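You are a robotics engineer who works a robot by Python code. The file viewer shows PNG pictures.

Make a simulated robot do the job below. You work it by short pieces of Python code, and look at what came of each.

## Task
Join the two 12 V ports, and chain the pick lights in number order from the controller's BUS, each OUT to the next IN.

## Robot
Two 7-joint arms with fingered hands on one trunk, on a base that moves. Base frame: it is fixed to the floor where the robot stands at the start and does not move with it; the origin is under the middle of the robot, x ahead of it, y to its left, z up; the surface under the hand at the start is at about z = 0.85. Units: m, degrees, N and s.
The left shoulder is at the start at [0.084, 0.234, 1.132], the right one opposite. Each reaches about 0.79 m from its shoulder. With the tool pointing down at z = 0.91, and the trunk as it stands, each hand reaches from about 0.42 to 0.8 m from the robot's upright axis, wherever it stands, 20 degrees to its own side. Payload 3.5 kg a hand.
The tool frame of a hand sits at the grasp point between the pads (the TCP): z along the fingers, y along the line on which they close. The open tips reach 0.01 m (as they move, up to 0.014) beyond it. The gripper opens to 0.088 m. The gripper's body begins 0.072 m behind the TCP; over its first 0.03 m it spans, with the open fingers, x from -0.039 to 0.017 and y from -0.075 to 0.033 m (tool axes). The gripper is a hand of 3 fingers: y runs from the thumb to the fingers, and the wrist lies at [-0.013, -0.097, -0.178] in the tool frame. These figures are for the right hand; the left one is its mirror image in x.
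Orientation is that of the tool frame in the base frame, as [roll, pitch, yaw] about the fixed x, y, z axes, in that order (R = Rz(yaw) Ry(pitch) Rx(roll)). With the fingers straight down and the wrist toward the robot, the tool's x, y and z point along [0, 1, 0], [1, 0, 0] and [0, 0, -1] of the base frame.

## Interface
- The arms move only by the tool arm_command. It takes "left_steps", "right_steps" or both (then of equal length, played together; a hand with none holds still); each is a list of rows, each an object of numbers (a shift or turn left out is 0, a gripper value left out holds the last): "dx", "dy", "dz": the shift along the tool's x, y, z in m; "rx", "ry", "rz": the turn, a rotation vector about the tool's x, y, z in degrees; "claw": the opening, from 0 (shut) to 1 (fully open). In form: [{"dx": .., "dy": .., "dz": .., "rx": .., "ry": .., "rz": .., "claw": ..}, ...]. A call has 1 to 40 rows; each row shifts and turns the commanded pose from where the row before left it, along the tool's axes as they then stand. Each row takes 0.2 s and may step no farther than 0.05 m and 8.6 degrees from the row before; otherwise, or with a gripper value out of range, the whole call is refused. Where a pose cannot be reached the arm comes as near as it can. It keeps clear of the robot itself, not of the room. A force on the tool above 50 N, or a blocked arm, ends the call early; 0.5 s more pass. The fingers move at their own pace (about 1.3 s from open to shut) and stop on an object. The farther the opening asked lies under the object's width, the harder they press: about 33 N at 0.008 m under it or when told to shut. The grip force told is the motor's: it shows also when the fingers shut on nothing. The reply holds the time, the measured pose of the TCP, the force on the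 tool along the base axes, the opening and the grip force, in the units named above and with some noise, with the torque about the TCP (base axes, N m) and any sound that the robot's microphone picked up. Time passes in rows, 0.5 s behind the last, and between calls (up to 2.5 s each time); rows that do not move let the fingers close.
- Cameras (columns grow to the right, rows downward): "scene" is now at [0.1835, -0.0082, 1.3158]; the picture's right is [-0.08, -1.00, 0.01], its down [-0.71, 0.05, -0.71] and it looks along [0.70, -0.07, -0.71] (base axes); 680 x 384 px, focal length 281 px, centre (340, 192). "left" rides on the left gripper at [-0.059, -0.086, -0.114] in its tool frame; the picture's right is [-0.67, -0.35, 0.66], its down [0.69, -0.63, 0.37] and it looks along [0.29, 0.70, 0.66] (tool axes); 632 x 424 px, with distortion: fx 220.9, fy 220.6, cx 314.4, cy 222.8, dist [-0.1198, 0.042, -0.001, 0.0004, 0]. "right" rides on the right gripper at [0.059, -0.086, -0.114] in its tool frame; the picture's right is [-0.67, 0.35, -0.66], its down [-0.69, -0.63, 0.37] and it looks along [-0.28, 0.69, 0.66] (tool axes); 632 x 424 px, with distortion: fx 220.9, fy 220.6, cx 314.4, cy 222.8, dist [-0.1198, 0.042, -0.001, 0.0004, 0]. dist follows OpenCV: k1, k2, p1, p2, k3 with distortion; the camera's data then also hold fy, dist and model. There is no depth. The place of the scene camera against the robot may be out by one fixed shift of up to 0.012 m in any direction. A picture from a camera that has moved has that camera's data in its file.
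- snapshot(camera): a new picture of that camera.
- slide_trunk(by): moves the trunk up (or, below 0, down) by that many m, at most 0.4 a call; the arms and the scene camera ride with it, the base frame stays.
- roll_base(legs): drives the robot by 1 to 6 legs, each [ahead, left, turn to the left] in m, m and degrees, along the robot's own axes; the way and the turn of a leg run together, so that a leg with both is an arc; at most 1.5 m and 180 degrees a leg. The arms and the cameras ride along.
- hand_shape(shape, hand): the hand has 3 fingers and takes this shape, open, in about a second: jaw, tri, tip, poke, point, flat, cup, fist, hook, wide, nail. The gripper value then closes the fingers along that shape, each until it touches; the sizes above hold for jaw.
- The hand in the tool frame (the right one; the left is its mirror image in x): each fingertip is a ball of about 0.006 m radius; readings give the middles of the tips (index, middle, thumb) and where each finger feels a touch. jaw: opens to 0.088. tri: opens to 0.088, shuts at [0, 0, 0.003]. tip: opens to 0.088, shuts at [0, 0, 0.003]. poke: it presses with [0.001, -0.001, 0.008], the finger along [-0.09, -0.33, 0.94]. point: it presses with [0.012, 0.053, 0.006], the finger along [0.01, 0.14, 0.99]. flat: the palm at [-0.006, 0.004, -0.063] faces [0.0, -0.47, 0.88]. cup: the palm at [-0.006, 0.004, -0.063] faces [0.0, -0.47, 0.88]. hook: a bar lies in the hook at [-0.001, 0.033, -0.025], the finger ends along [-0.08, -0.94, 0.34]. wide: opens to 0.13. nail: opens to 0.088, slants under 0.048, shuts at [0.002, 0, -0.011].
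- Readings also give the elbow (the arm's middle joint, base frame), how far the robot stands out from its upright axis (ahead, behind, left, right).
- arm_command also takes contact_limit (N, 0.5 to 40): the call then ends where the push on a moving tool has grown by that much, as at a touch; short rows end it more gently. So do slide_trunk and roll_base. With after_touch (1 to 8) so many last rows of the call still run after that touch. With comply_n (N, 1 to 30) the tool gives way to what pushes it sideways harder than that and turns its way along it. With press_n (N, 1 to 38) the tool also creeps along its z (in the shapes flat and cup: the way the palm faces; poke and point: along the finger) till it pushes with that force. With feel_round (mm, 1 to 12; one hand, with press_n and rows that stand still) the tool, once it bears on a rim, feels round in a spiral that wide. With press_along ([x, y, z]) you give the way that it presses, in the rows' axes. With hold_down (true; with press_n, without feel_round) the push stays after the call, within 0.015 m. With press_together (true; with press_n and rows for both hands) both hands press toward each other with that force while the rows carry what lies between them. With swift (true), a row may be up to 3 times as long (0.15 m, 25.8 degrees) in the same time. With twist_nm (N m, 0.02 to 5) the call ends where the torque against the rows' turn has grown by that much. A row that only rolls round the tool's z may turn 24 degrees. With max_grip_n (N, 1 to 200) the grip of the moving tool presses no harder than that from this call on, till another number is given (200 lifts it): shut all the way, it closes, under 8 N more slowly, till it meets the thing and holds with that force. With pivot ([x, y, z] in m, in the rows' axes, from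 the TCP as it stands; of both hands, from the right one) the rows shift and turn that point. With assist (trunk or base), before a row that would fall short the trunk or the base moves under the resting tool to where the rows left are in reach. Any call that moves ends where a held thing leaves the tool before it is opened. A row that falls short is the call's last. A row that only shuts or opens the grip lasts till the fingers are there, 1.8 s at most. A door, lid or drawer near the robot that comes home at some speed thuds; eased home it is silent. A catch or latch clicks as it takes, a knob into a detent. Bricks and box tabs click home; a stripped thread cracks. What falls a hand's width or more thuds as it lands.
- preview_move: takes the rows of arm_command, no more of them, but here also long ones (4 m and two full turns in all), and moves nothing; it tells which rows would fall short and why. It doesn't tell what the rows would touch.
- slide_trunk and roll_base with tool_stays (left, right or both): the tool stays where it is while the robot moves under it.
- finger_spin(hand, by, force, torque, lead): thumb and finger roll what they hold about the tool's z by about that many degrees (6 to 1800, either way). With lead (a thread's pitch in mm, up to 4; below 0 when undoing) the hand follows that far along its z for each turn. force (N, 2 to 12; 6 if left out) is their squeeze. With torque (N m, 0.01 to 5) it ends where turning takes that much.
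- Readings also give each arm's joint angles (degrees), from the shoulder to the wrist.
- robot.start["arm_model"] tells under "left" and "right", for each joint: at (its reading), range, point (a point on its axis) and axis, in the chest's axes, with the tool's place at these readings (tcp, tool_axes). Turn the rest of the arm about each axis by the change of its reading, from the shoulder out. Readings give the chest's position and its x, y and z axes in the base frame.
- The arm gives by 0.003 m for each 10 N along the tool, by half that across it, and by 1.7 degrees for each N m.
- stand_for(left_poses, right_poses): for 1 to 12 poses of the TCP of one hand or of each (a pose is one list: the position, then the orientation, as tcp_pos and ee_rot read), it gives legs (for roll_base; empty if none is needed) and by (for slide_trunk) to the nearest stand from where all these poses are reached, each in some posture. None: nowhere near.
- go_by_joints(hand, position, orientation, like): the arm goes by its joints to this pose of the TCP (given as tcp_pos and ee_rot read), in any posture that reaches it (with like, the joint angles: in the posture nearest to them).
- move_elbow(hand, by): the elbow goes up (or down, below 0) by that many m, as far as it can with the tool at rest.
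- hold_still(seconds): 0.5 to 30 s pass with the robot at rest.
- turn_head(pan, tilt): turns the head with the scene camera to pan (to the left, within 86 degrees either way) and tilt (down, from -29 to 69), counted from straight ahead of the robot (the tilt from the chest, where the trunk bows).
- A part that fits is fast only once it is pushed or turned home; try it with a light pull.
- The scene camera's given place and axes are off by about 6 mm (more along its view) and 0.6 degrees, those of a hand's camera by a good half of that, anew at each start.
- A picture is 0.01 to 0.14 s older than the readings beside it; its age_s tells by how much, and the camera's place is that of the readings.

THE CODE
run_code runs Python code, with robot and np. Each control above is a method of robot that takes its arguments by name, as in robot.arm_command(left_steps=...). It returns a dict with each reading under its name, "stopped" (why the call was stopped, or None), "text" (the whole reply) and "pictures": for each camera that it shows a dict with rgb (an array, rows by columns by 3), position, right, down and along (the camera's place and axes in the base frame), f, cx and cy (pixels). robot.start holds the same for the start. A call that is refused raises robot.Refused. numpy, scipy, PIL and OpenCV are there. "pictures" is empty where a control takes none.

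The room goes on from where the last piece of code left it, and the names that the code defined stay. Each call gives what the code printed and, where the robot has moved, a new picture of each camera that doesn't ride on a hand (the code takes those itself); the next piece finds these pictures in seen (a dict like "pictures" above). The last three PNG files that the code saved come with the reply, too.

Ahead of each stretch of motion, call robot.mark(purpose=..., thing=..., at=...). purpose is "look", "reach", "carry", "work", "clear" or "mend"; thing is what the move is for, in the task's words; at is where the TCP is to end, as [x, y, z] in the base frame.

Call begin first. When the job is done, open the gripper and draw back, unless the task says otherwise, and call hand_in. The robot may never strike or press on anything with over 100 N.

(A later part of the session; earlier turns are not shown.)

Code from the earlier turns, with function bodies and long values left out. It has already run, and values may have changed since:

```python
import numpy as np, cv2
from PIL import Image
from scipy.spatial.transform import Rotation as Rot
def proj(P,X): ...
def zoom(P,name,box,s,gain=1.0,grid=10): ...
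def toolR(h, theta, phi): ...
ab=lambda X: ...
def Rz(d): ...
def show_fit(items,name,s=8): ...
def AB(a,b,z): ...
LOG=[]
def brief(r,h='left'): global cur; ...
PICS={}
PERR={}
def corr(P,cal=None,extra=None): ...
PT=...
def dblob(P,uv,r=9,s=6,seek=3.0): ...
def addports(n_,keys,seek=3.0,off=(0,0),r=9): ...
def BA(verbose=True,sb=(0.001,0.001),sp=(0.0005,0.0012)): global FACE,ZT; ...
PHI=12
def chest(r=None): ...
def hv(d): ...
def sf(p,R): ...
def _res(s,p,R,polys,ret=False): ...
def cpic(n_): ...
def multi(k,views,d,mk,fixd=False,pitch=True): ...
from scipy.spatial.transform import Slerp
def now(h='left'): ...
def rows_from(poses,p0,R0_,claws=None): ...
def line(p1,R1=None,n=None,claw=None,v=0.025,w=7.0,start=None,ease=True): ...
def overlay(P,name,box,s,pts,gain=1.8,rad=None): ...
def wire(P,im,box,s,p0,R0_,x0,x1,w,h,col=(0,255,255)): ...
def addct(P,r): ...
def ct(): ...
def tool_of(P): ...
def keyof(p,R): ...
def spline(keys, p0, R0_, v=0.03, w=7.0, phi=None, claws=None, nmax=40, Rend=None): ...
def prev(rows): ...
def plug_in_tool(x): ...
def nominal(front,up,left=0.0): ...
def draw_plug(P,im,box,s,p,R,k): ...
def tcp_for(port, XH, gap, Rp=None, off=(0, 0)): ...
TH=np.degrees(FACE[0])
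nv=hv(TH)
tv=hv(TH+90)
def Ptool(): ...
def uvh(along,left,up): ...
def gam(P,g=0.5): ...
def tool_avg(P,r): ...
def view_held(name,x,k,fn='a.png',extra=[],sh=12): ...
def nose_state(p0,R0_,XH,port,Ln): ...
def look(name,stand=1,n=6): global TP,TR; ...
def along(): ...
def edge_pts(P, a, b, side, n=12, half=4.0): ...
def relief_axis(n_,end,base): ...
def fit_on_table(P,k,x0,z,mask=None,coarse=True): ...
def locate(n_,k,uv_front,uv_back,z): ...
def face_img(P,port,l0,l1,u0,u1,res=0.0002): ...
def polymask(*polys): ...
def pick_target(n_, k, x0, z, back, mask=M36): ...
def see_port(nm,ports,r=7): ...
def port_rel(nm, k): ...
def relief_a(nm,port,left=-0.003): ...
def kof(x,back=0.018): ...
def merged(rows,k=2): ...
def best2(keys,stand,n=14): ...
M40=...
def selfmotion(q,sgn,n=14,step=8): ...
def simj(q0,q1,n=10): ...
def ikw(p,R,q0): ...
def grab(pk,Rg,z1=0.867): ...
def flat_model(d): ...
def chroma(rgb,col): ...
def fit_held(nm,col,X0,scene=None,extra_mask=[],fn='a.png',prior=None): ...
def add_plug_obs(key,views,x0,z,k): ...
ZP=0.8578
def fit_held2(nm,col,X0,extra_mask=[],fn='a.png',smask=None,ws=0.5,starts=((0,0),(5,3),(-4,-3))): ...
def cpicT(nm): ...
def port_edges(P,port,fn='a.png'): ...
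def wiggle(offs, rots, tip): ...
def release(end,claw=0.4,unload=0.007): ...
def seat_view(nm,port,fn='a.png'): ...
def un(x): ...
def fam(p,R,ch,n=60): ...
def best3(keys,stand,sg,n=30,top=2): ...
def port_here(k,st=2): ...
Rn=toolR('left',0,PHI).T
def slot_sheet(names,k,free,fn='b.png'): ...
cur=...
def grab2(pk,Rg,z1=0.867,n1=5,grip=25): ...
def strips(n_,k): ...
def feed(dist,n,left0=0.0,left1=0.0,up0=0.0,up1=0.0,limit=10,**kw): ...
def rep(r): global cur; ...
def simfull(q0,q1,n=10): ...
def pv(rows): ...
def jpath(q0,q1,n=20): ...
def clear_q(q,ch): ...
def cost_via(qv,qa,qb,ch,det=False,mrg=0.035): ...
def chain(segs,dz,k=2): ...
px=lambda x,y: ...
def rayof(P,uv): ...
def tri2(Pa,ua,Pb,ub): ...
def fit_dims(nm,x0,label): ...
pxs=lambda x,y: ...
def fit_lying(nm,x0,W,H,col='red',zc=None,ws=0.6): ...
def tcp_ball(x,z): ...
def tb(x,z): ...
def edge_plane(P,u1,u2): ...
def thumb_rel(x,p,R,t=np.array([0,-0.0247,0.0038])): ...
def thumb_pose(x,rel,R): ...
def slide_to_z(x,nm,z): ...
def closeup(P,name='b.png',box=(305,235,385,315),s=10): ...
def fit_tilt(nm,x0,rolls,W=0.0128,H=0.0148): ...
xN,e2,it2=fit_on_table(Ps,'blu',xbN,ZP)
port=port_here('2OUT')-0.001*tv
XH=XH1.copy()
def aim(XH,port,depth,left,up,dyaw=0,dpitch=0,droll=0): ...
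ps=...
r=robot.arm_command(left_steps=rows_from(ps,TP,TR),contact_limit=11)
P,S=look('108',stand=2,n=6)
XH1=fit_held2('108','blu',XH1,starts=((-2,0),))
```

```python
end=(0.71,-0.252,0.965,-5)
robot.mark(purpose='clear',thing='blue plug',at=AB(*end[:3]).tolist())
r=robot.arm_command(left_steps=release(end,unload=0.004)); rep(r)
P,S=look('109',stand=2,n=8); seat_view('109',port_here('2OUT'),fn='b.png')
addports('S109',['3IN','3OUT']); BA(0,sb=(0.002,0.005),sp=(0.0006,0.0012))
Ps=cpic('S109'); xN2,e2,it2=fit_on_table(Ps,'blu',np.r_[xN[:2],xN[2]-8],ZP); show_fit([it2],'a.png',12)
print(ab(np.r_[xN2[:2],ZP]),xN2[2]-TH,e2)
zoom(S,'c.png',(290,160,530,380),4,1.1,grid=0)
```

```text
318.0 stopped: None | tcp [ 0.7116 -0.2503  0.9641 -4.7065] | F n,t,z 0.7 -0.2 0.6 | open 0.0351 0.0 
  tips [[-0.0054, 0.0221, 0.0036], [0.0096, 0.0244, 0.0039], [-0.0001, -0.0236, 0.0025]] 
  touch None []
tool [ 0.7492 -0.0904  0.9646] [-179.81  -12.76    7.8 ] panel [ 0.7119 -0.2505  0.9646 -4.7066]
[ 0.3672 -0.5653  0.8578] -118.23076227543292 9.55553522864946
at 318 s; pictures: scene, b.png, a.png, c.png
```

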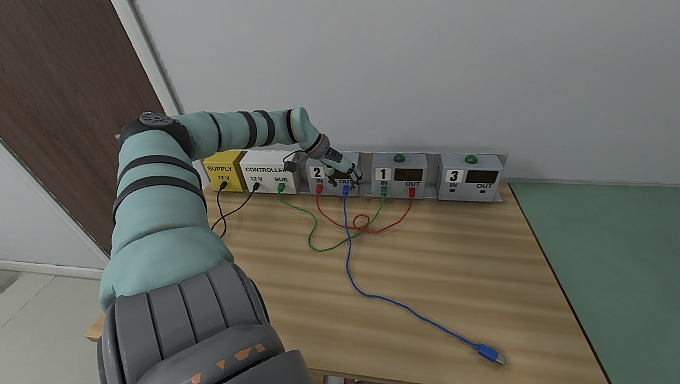

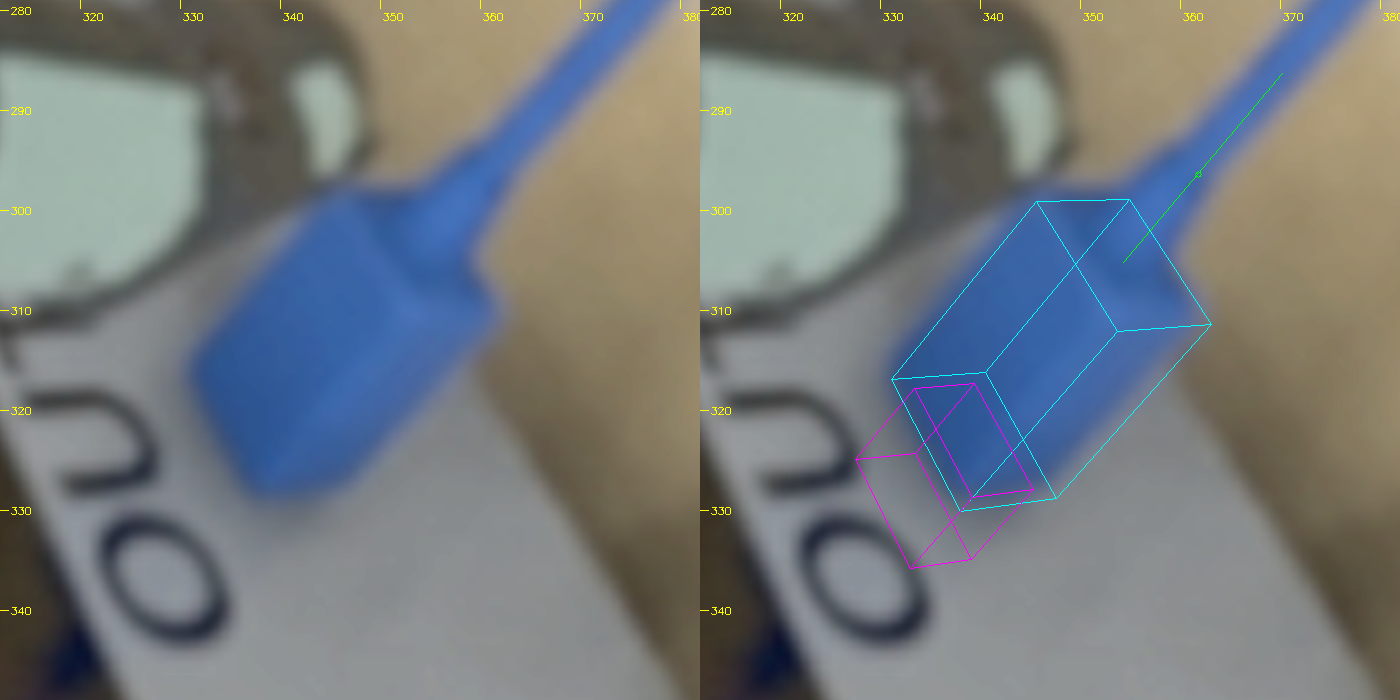

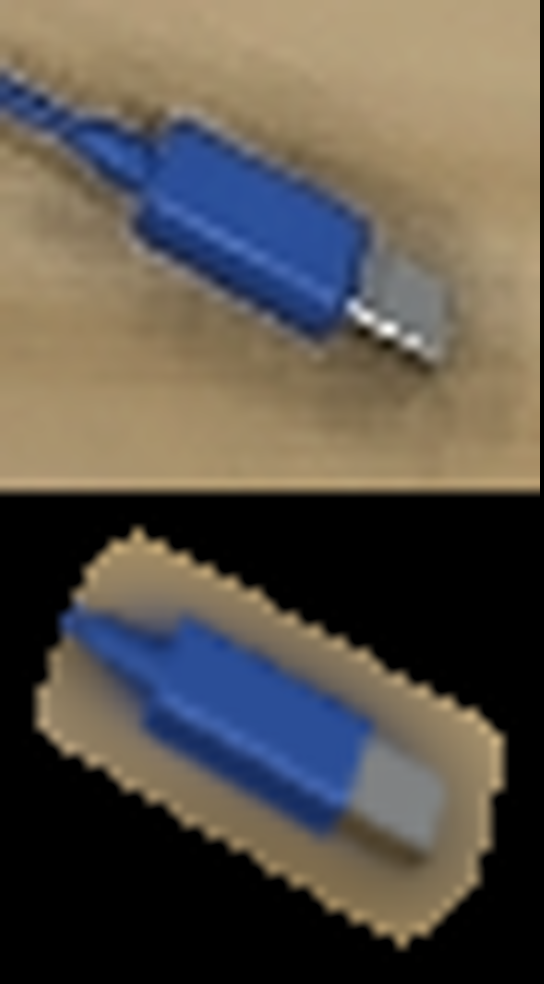

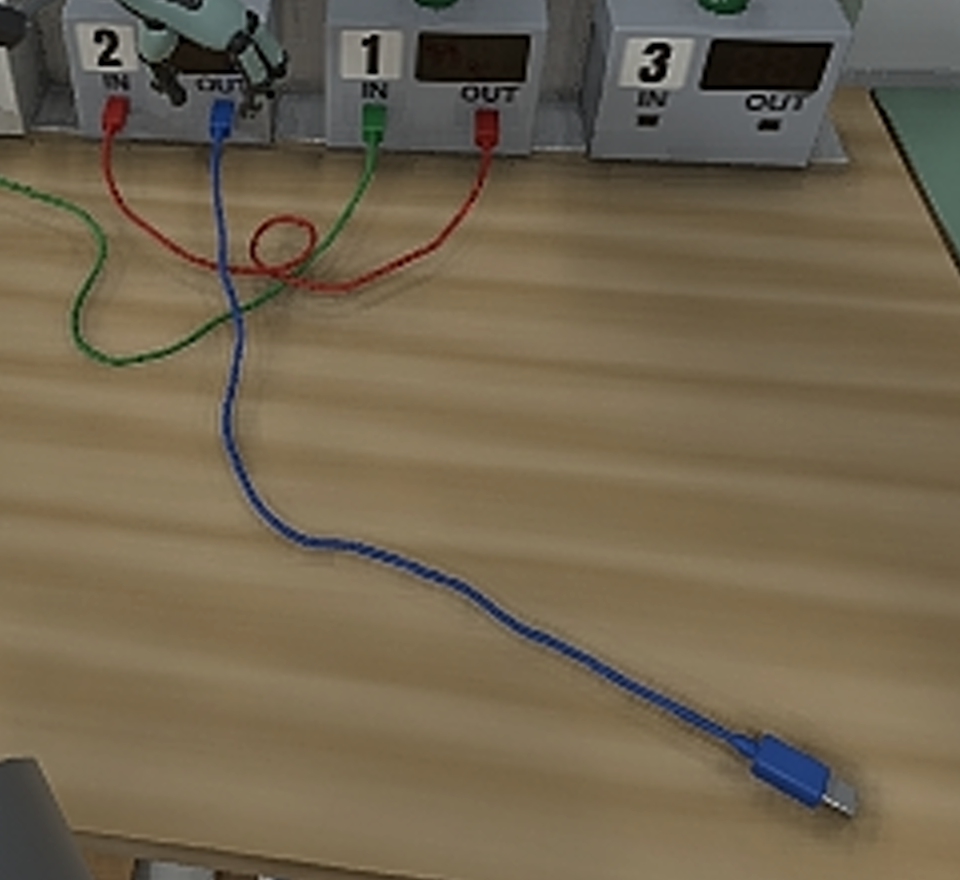

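```python
offN=np.array([0.0003,0,0])*0
xN3=np.r_[xN2[:2]+(0.0004*nv+0.0003*tv)[:2],xN2[2]]
pkN=np.r_[xN3[:2],ZP]-0.016*hv(xN3[2]); aN,bN,_=ab(pkN); hN=((xN3[2]-TH+2.5+180)%360)-180; print(aN,bN,hN)
segA=[(0.65,-0.30,0.975,-25),(0.50,-0.43,0.965,-72),(aN+0.014,bN+0.016,0.922,hN+7),(aN,bN,0.888,hN)]
segB=[(aN,bN,0.862,hN)]
segC=[(aN+0.008,bN,0.895,hN+5),(0.47,-0.575,0.93,-80),(0.60,-0.575,0.935,-38),(0.69,-0.552,0.92,-8),(0.73,-0.543,0.906,0)]
segD=[(0.775,-0.543,0.906,0)]
pv(chain([segA,segB],0.0)[1:]); pv(chain([segA,segB,segC,segD],0.0,3)[1:])
pv(chain([segA,segB,segC,[(0.775,-0.543,0.906,3)],[(0.80,-0.543,0.906,3)]],0.0,3)[1:])
```

```text
0.3751 -0.5509 -115.73076227543292
12 every row is in reach
18 every row is in reach
20 left hand would fall short: row 19, 20 (row 19: the arm is stretched; short by 0.007 m and 0.0 degrees; the last pose is in reach with the trunk moved by -0.15 m; with assist the robot looks for a place from which the rows are in reach)
at 318 s; pictures: scene
```

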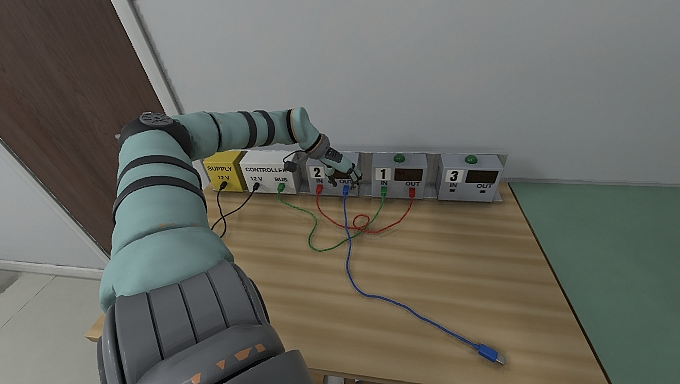

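```python
print([(j['range']) for j in robot.start['arm_model']['left']['joints']] if 'joints' in robot.start['arm_model']['left'] else robot.start['arm_model']['left'].keys())
for a_ in (0.78,0.785,0.79):
    print(a_,end=' '); pv(chain([[(0.70,-0.50,0.93,0),(0.73,-0.543,0.906,0)],[(a_,-0.543,0.906,0)]],0.0,3)[1:])
for r_ in LOG[-40:]:
    k_=keyof(np.array(r_['left_tcp_pos']),Rot.from_euler('xyz',r_['left_ee_rot'],degrees=True).as_matrix())
    if k_[0]>0.76: print(k_.round(3),r_['left_joint angles'],r_['chest position'])
```

```text
dict_keys(['at', 'range', 'point', 'axis', 'slides', 'tcp', 'tool_axes'])
0.78 6 every row is in reach
0.785 6 every row is in reach
0.79 6 left hand would fall short: row 6 (row 6: the arm is stretched; short by 0.006 m and 0.0 degrees; the last pose is in reach with the trunk moved by -0.15 m; with assist the robot looks for a place from which the rows are in reach)
[ 0.768 -0.432  0.906 -2.107] [44.4, 65.5, -34.7, 53.1, -94.4, 64.8, 94.1] [0.084, -0.3392, 1.2003]
[ 0.761 -0.16   0.905 -0.207] [12.3, 87.8, -32.2, 49.4, -52.3, 70.0, 56.4] [0.0838, -0.338, 1.2014]
[ 0.77  -0.163  0.905 -0.507] [17.3, 85.8, -34.5, 44.7, -55.8, 73.6, 55.2] [0.0834, -0.3379, 1.2014]
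[ 0.761 -0.243  0.906  1.293] [13.9, 84.0, -22.4, 62.0, -70.7, 61.5, 79.8] [0.0841, -0.3396, 1.2001]
[ 0.769 -0.244  0.906  1.393] [17.8, 82.5, -24.3, 58.2, -72.4, 64.1, 78.3] [0.084, -0.3395, 1.1998]
[ 0.77  -0.244  0.906  1.093] [18.7, 82.2, -24.8, 57.0, -72.6, 65.3, 77.1] [0.0839, -0.3399, 1.1997]
at 318 s; pictures: scene
```

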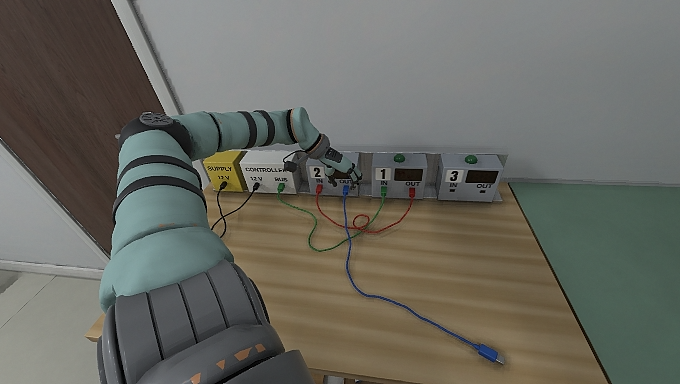

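```python
for dz in (-0.05,-0.08):
    print(dz)
    pv(chain([segA,segB,segC,segD],dz,3)[1:])
    for a_ in (0.79,0.80):
        print(a_,end=' '); pv(chain([[(0.70,-0.50,0.93,0),(0.73,-0.543,0.906,0)],[(a_,-0.543,0.906,0)]],dz,3)[1:])
print(robot.start['chest position'],robot.start['chest axes'],cur['chest position'],cur['chest axes'],cur['trunk travel left (down, up)'],cur['stands out'])
print(ab(np.array(cur['left_elbow'])),ab(np.array(cur['right_tcp_pos'])),ab(np.array(cur['right_elbow'])))
```

```text
-0.05
18 every row is in reach
0.79 6 left hand would fall short: row 6 (row 6: the arm is stretched; short by 0.006 m and 0.0 degrees; the last pose is in reach with the trunk moved by -0.15 m; with assist the robot looks for a place from which the rows are in reach)
0.8 6 left hand would fall short: row 6 (row 6: the arm is stretched; short by 0.016 m and 0.0 degrees; the last pose is in reach with the trunk moved by -0.15 m; with assist the robot looks for a place from which the rows are in reach)
-0.08
18 every row is in reach
0.79 6 left hand would fall short: row 6 (row 6: the arm is stretched; short by 0.006 m and 0.0 degrees; the last pose is in reach with the trunk moved by -0.15 m; with assist the robot looks for a place from which the rows are in reach)
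0.8 6 left hand would fall short: row 6 (row 6: the arm is stretched; short by 0.016 m and 0.0 degrees; the last pose is in reach with the trunk moved by -0.15 m; with assist the robot looks for a place from which the rows are in reach)
[0.0244, 0.0016, 1.1225] [[0.9848, -0.0001, -0.1739], [0.0, 1.0, -0.0003], [0.1739, 0.0003, 0.9848]] [0.0854, -0.3383, 1.1997] [[0.8159, -0.5713, -0.0884], [0.5735, 0.8192, -0.0012], [0.0731, -0.0497, 0.9961]] [-0.275, 0.179] [0.535, 0.258, 0.69, 0.49]
[ 0.4449 -0.0262  1.2302] [ 0.2073 -0.8105  1.2414] [-0.1423 -0.8155  1.3649]
at 318 s; pictures: scene
```

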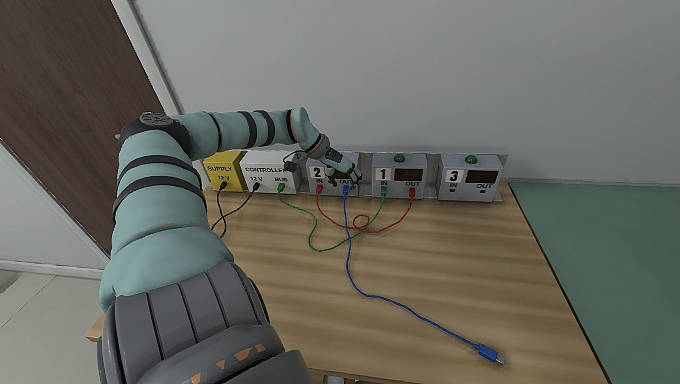

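```python
pc0,Rc0=chest(); pcs,Rcs=chest(robot.start)
bx,by,bh=cur['robot x, y, heading']; Rb=Rz(bh); pcs=np.r_[bx,by,0]+Rb@pcs; Rcs=Rb@Rcs; print(pc0,pcs)
def lowered(f):
    return pc0+(pcs-pc0)*f, Slerp([0,1],Rot.from_matrix([Rc0,Rcs]))(f).as_matrix()
def pv_low(keys,f):
    pl,Rl=lowered(f); M=Rc0@Rl.T
    ps=[(pc0+M@(AB(*k[:3])-pl),M@toolR('left',TH+k[3],PHI)) for k in keys]
    return pv(rows_from(ps,TP,TR))
full=segA+segB+segC+segD
for f in (0.7,1.0):
    print(f); pv_low(full,f)
    for a_ in (0.79,0.80,0.81,0.82): print(a_,end=' '); pv_low([(0.70,-0.50,0.93,0),(0.73,-0.543,0.906,0),(a_,-0.543,0.906,0)],f)
```

```text
[ 0.0854 -0.3383  1.1997] [ 0.10768286 -0.35172109  1.1225    ]
0.7
11 every row is in reach
0.79 3 every row is in reach
0.8 3 every row is in reach
0.81 3 every row is in reach
0.82 3 left hand would fall short: row 3 (row 3: the arm is stretched; short by 0.007 m and 0.0 degrees; the last pose is in reach with the trunk moved by -0.05 m; with assist the robot looks for a place from which the rows are in reach)
1.0
11 every row is in reach
0.79 3 every row is in reach
0.8 3 every row is in reach
0.81 3 every row is in reach
0.82 3 every row is in reach
at 318 s; pictures: scene
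```

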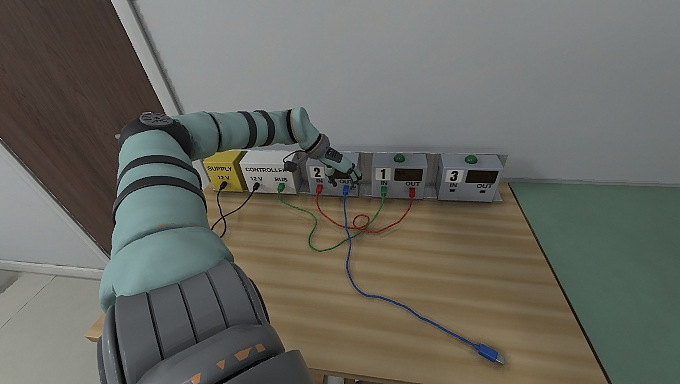

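```python
keys=[(0.65,-0.30,0.972,-25),(0.50,-0.43,0.968,-72),(aN,bN,0.954,hN)]
rows=spline(keys,TP,TR,v=0.033,w=7.0)
if pv(rows):
    robot.mark(purpose='reach',thing='last blue plug',at=AB(aN,bN,0.8615).tolist())
    r=robot.arm_command(left_steps=rows); rep(r)
    r=robot.slide_trunk(by=-0.064); brief(r); print(r['chest position'])
    P,S=look('110',stand=2,n=8); closeup(P,box=(290,205,400,315),s=8)
    x,pk=pick_target('110','blu',xN3,ZP,0.0165,M40); print(ab(np.r_[x[:2],ZP]),x[2]-TH,ab(pk))
```

```text
19 every row is in reach
322.8 stopped: None | tcp [   0.3727   -0.5511    0.9548 -115.7065] | F n,t,z -0.0 -0.1 -0.8 | open 0.0351 0.1 
  tips [[-0.0054, 0.0221, 0.0036], [0.0096, 0.0244, 0.0039], [-0.0001, -0.0236, 0.0025]] 
  touch None []
{'stopped': None, 'time_s': 324.2, 'left_tcp_pos': [0.4841, -0.4554, 0.8916], 'left_ee_rot': [-179.9, -12.1, -103.2], 'left_wrist_force': [-0.6, 0.9, -1.2], 'left_ft_torque': [-0.05, -0.01, -0.02], 'left_opening': 0.0351, 'left_finger_force': 0.1, 'left_joint angles': [69.1, 57.7, -62.0, 105.3, -93.7, 100.6, 44.2], 'left_elbow': [0.5824, -0.1667, 1.0871]}
[0.1012, -0.3518, 1.1353]
tool [ 0.4841 -0.4557  0.8912] [-179.97  -12.09 -103.17] panel [   0.374    -0.5498    0.8912 -115.6775]
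front [   0.4806   -0.4702 -105.7441] shift [-0.5  1.8] -0.0 res 3.4
[ 0.3674 -0.5632  0.8578] -118.25068053841876 [ 0.3752 -0.5486  0.8578]
at 324 s; pictures: scene, b.png, a.png
```

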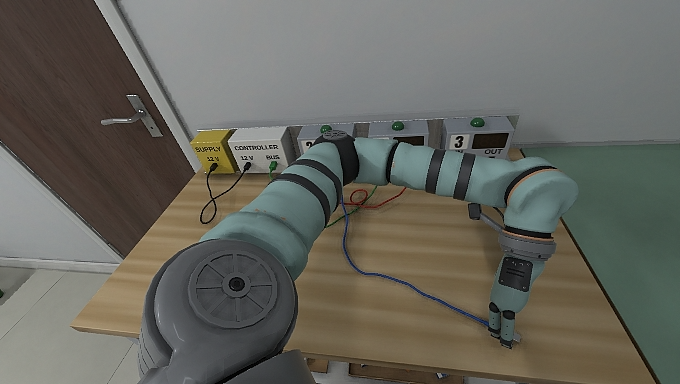

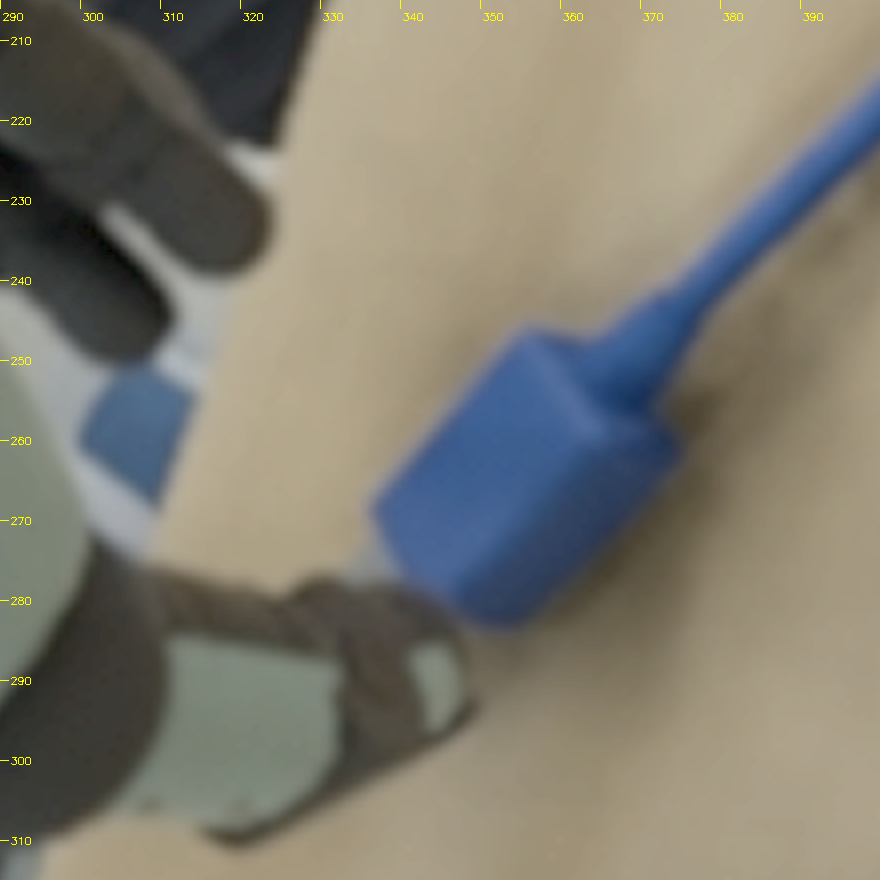

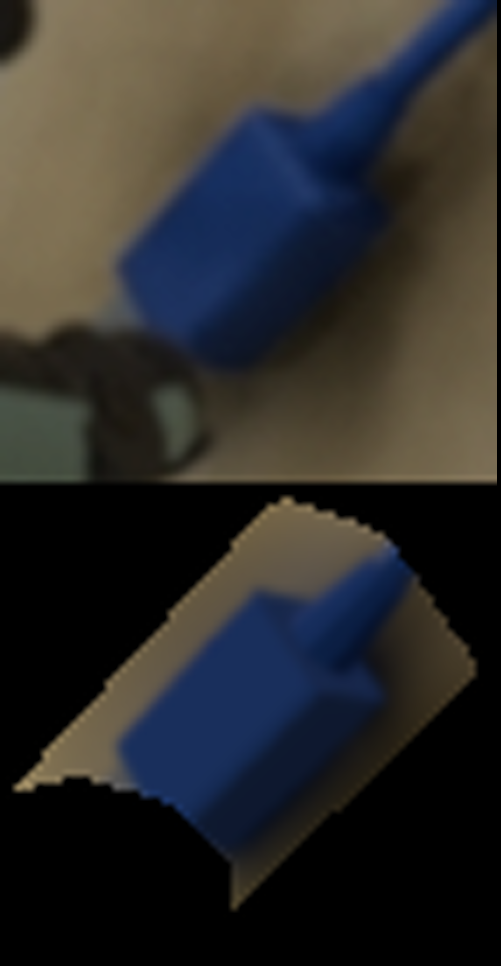

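```python
Rg=toolR('left',x[2]+2.5,PHI); pg=pk+0.0007*hv(x[2]+90)-0.0004*hv(x[2])
robot.mark(purpose='reach',thing='last blue plug',at=np.r_[pg[:2],0.8615].tolist())
r=grab2(pg,Rg,n1=4,grip=18)
P,S=look('111',stand=2,n=6); closeup(P,box=(290,205,400,315),s=8)
XH=np.r_[Rn@[0.016,-0.0024,-0.0012],-3.8,0,0]
XH1=fit_held2('111','blu',XH,ws=0.01)
d=np.r_[x[:2],ZP]-TP; print('front from table fit',(Rn.T@(TR.T@d)*1000).round(1))
```

```text
{'stopped': None, 'time_s': 329.0, 'left_tcp_pos': [0.4864, -0.455, 0.8605], 'left_ee_rot': [180.0, -12.0, -103.2], 'left_wrist_force': [0.8, 0.6, 0.7], 'left_ft_torque': [0.02, 0.06, 0.03], 'left_opening': 0.016, 'left_finger_force': 15.4, 'left_joint angles': [66.7, 56.4, -63.8, 103.4, -95.3, 98.4, 42.6], 'left_elbow': [0.576, -0.1688, 1.0715]}
   left_mean force : [0.0, 0.12, 0.25]
   left_touch : [[-0.0036, 0.0101, 0.003], [0.0098, 0.0096, 0.0026], [-0.0007, -0.0061, 0.0022]]
   right_mean force : [0.01, 0.07, 0.05]
   left joints allow a turn about the tool's z of : [170.0, -120.0]
   a touch in row 8; it went on from row 10 : 
[[-0.0051, 0.0127, 0.0023], [0.0107, 0.0152, 0.0019], [-0.0004, -0.0095, 0.0019]]
tool [ 0.4859 -0.4548  0.8607] [ 179.93  -12.01 -103.23] panel [   0.3759   -0.5492    0.8607 -115.7352]
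  front [15.  -3.1 -0.9] tip [26.3 -3.7 -0.1] ypr [-3.3  3.8 -0.2] scene off [ 0. -0.  0.] 1.579
  front [14.8 -2.5 -0.2] tip [26.1 -3.   0.7] ypr [-2.9  4.4  0.8] scene off [0. 0. 0.] 1.579
  front [14.9 -2.7 -0.5] tip [26.1 -3.3  0.3] ypr [-3.2  4.   2.1] scene off [ 0. -0.  0.] 1.585
front from table fit [16.2 -1.6 -2.9]
at 329 s; pictures: scene, b.png, a.png
```

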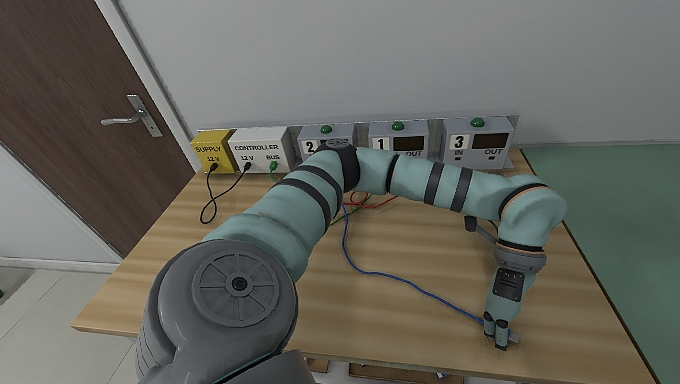

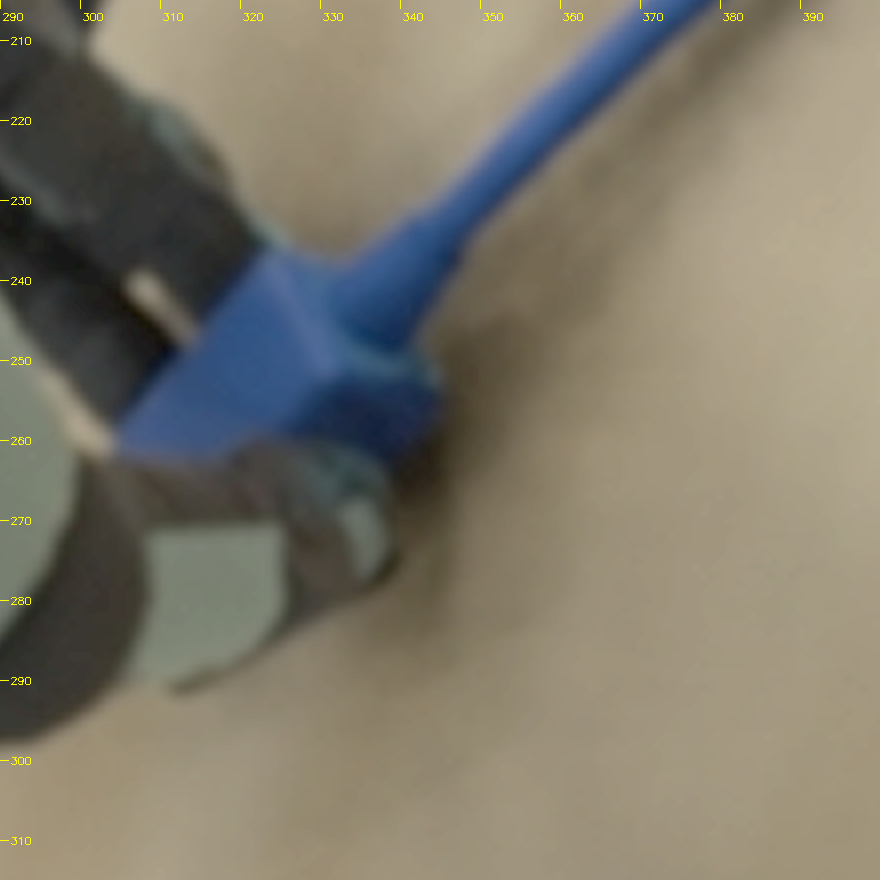

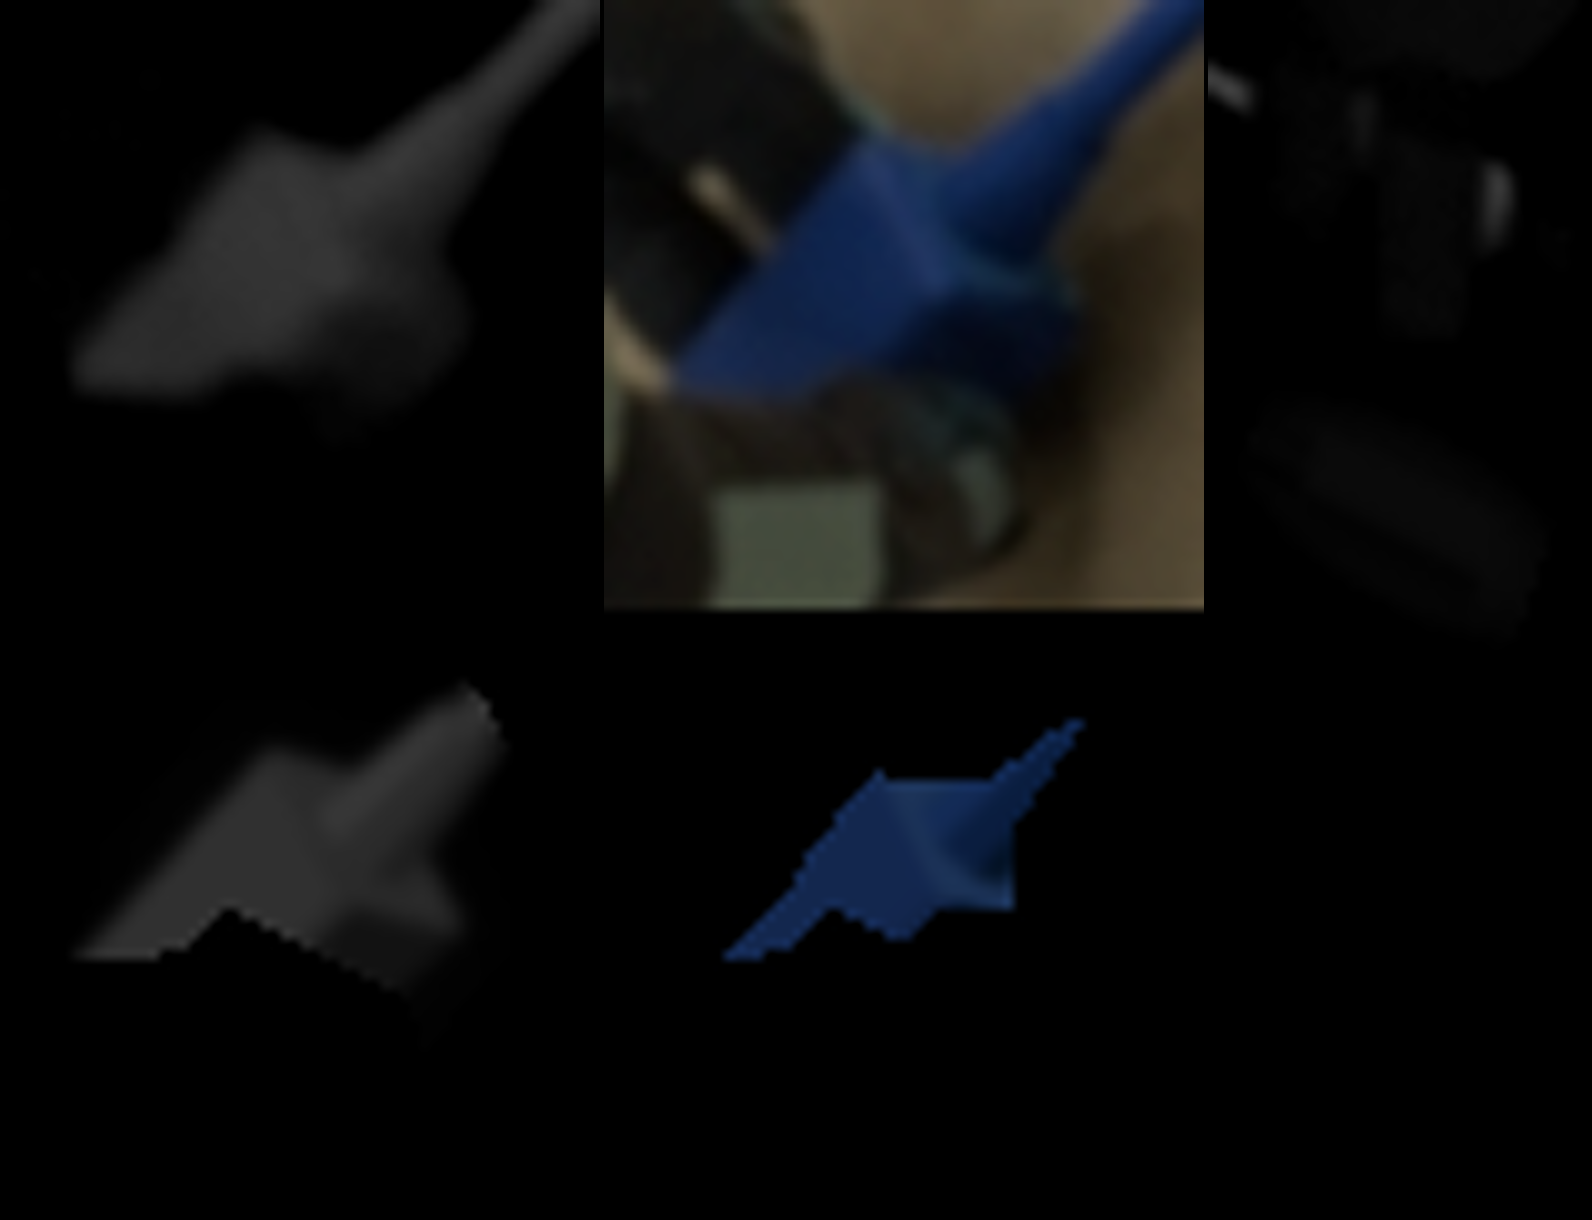

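```python
XH=np.r_[Rn@[0.0148,-0.0026,-0.0012],-3.5,1.0,0]
port=port_here('3IN')-0.001*tv
pe,Re=tcp_for(port,XH,0.037,Rp=Rz(TH-3.0),off=(0,0.0003)); ke=keyof(pe,Re); print(ke)
keys=[(aN+0.008,bN-0.002,0.888,hN+6),(0.47,-0.585,0.925,-80),(0.60,-0.585,0.928,-38),(0.688,-0.553,0.916,-8),tuple(ke)]
rows=spline(keys,TP,TR,v=0.024,w=6.0,Rend=Re)
if pv(rows):
    robot.mark(purpose='carry',thing='blue plug to the IN port of light 3',at=pe.tolist())
    r=robot.arm_command(left_steps=rows); brief(r); print(r['left_fingertips'])
    P,S=look('112',stand=2,n=8); closeup(P,box=(280,215,390,345),s=7)
    zoom(S,'c.png',(400,110,540,230),7,1.1,grid=0)
    port_edges(cpicT('112'),port,fn='a.png')
```

```text
[ 0.73106042 -0.54212093  0.90573857  0.48760016]
24 every row is in reach
{'stopped': None, 'time_s': 334.5, 'left_tcp_pos': [0.8305, -0.3712, 0.9068], 'left_ee_rot': [-179.9, -11.0, 12.9], 'left_wrist_force': [0.1, -0.2, 0.8], 'left_ft_torque': [0.0, -0.01, 0.0], 'left_opening': 0.0142, 'left_finger_force': 18.4, 'left_joint angles': [58.8, 69.1, -44.6, 70.2, -103.2, 62.2, 124.2], 'left_elbow': [0.5655, -0.0926, 1.0943]}
   left_touch : [[-0.0041, 0.0101, 0.0032], [0.0091, 0.0102, 0.0017], [-0.0014, -0.0062, 0.002]]
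   left joints allow a turn about the tool's z of : [40.0, -40.0]
[[-0.0036, 0.0133, 0.0032], [0.0082, 0.0146, 0.0019], [-0.0005, -0.0104, 0.0014]]
tool [ 0.8303 -0.3721  0.9069] [-179.9   -10.95   12.88] panel [ 0.7301 -0.5431  0.9069  0.3752]
left edge 5.9 right edge -10.9 top 3.4 bottom -5.4
at 335 s; pictures: scene, b.png, c.png, a.png
```

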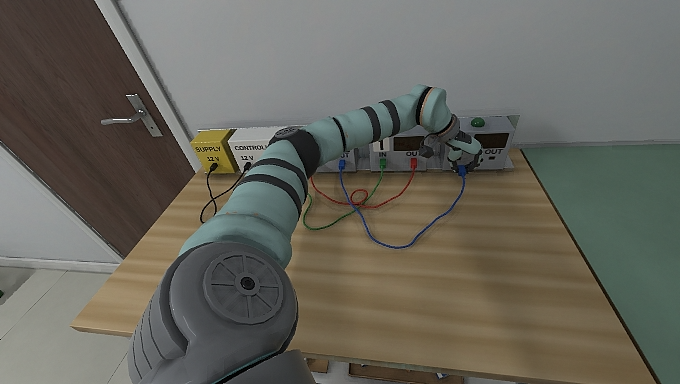

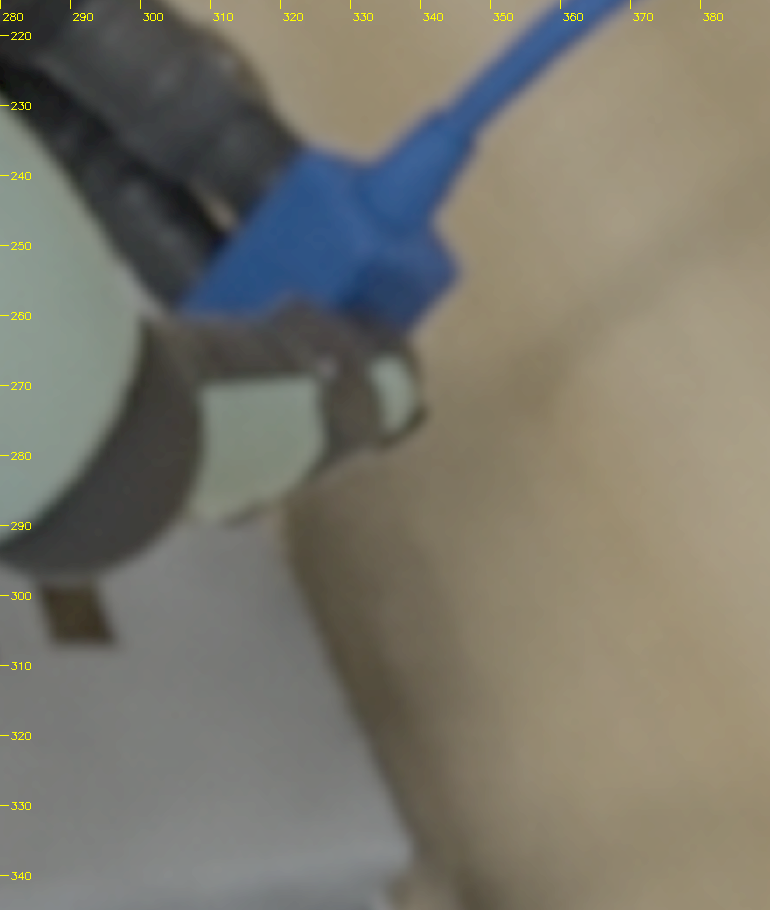

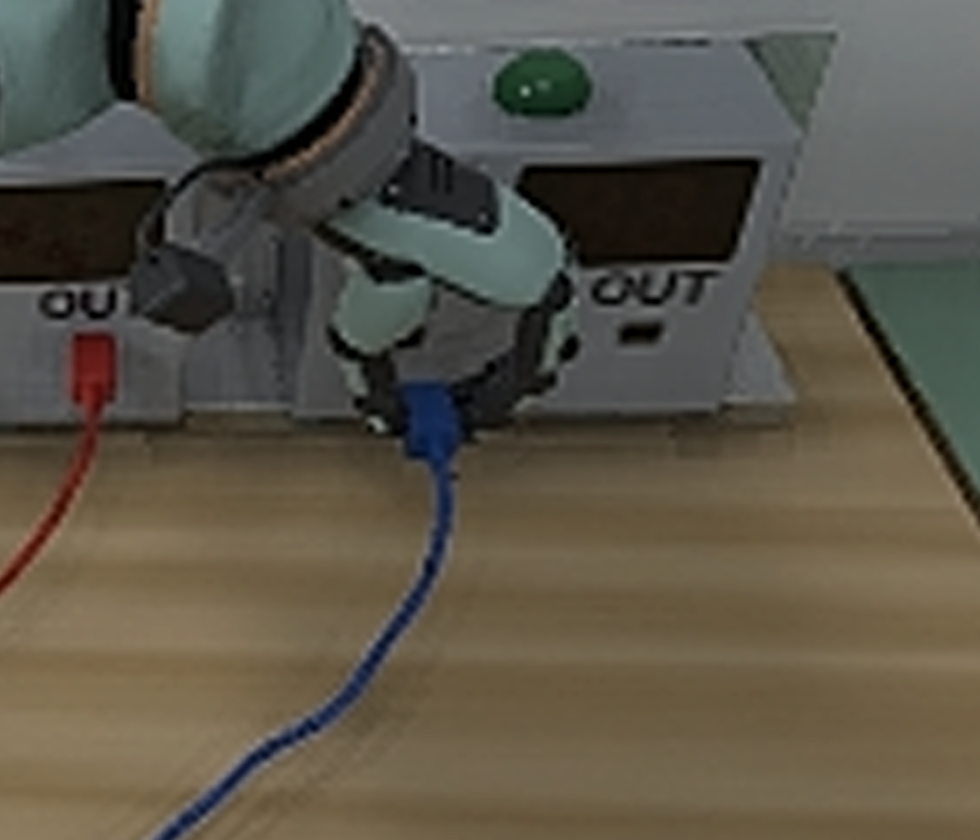

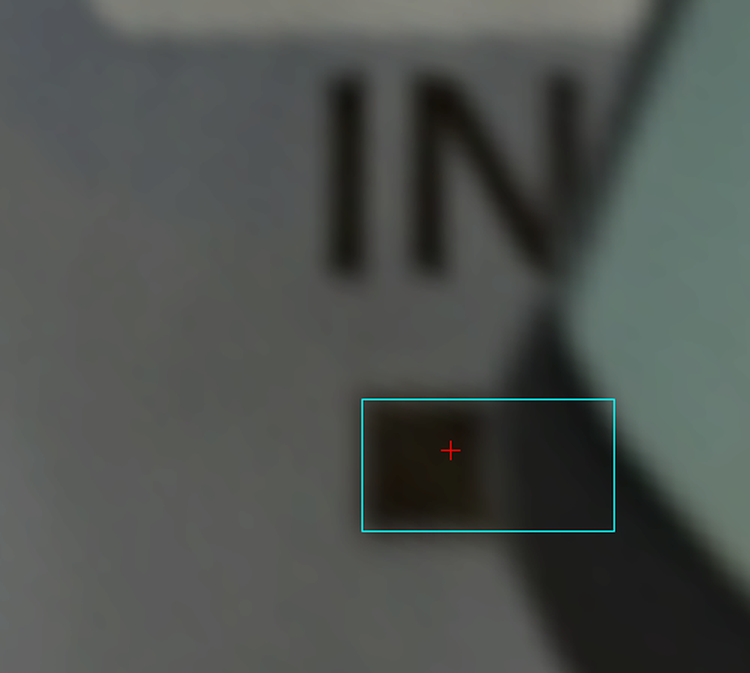

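```python
for n_,ks in (('S111',['3IN','3OUT']),('S112',['3OUT'])):
    Pq=corr(PICS[n_]); 
    for k in ks: u0=proj(Pq,PT[k]); print(n_,k,u0.round(2),dblob(Pq,u0,r=6,seek=3).round(2))
    addports(n_,ks,r=6)
BA(0,sb=(0.002,0.005),sp=(0.0006,0.0012))
print(PERR['S111'],PERR['S112'],ab(port_here('3IN')))
XH1=fit_held2('112','blu',XH,starts=((0,0),(-3,2),(-4,-3))); print(nose_state(TP,TR,XH1,port,0.0122))
ims=[]
for nm in ['95','102','112']:
    Q=PICS['L'+nm]; im=zoom(Q,None,(295,222,360,275),7,1.0,grid=10); im=np.ascontiguousarray(np.clip((im/255.)**0.6*1.3*255,0,255).astype(np.uint8)); cv2.putText(im,nm,(40,45),0,0.7,(255,255,0),2); ims.append(im)
Image.fromarray(np.hstack(ims)).save('b.png')
slot_sheet(['S111','S112'],'3IN',['3OUT'],fn='c.png')
```

```text
S111 3IN [457.88 157.99] [457.3  158.26]
S111 3OUT [491.69 157.28] [491.19 157.51]
S112 3OUT [491.9  157.32] [491.42 157.53]
[ 0.0000025   0.00000668 -0.00001072  0.0000315   0.00002755  0.00001326] [-0.00001345  0.00003341 -0.00002733  0.00006991  0.00009673  0.00008379] [ 0.7829 -0.5436  0.904 ]
  front [14.6 -1.8 -1. ] tip [25.9 -2.1 -0.5] ypr [-1.5  2.6 -3.7] scene off [ 0.4 -0.5  0.5] 1.096
  front [14.7 -2.2 -1.3] tip [25.9 -2.7 -1. ] ypr [-2.5  1.8 -3.5] scene off [ 0.5 -0.4  0.6] 1.092
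  front [14.6 -2.  -1.2] tip [25.9 -2.5 -0.8] ypr [-2.2  2.  -3.8] scene off [ 0.4 -0.5  0.6] 1.094
tip: depth -26.0 left -1.1 up 1.5 mm; yaw -2.1 pitch 0.8
at 335 s; pictures: a.png, b.png, c.png
```

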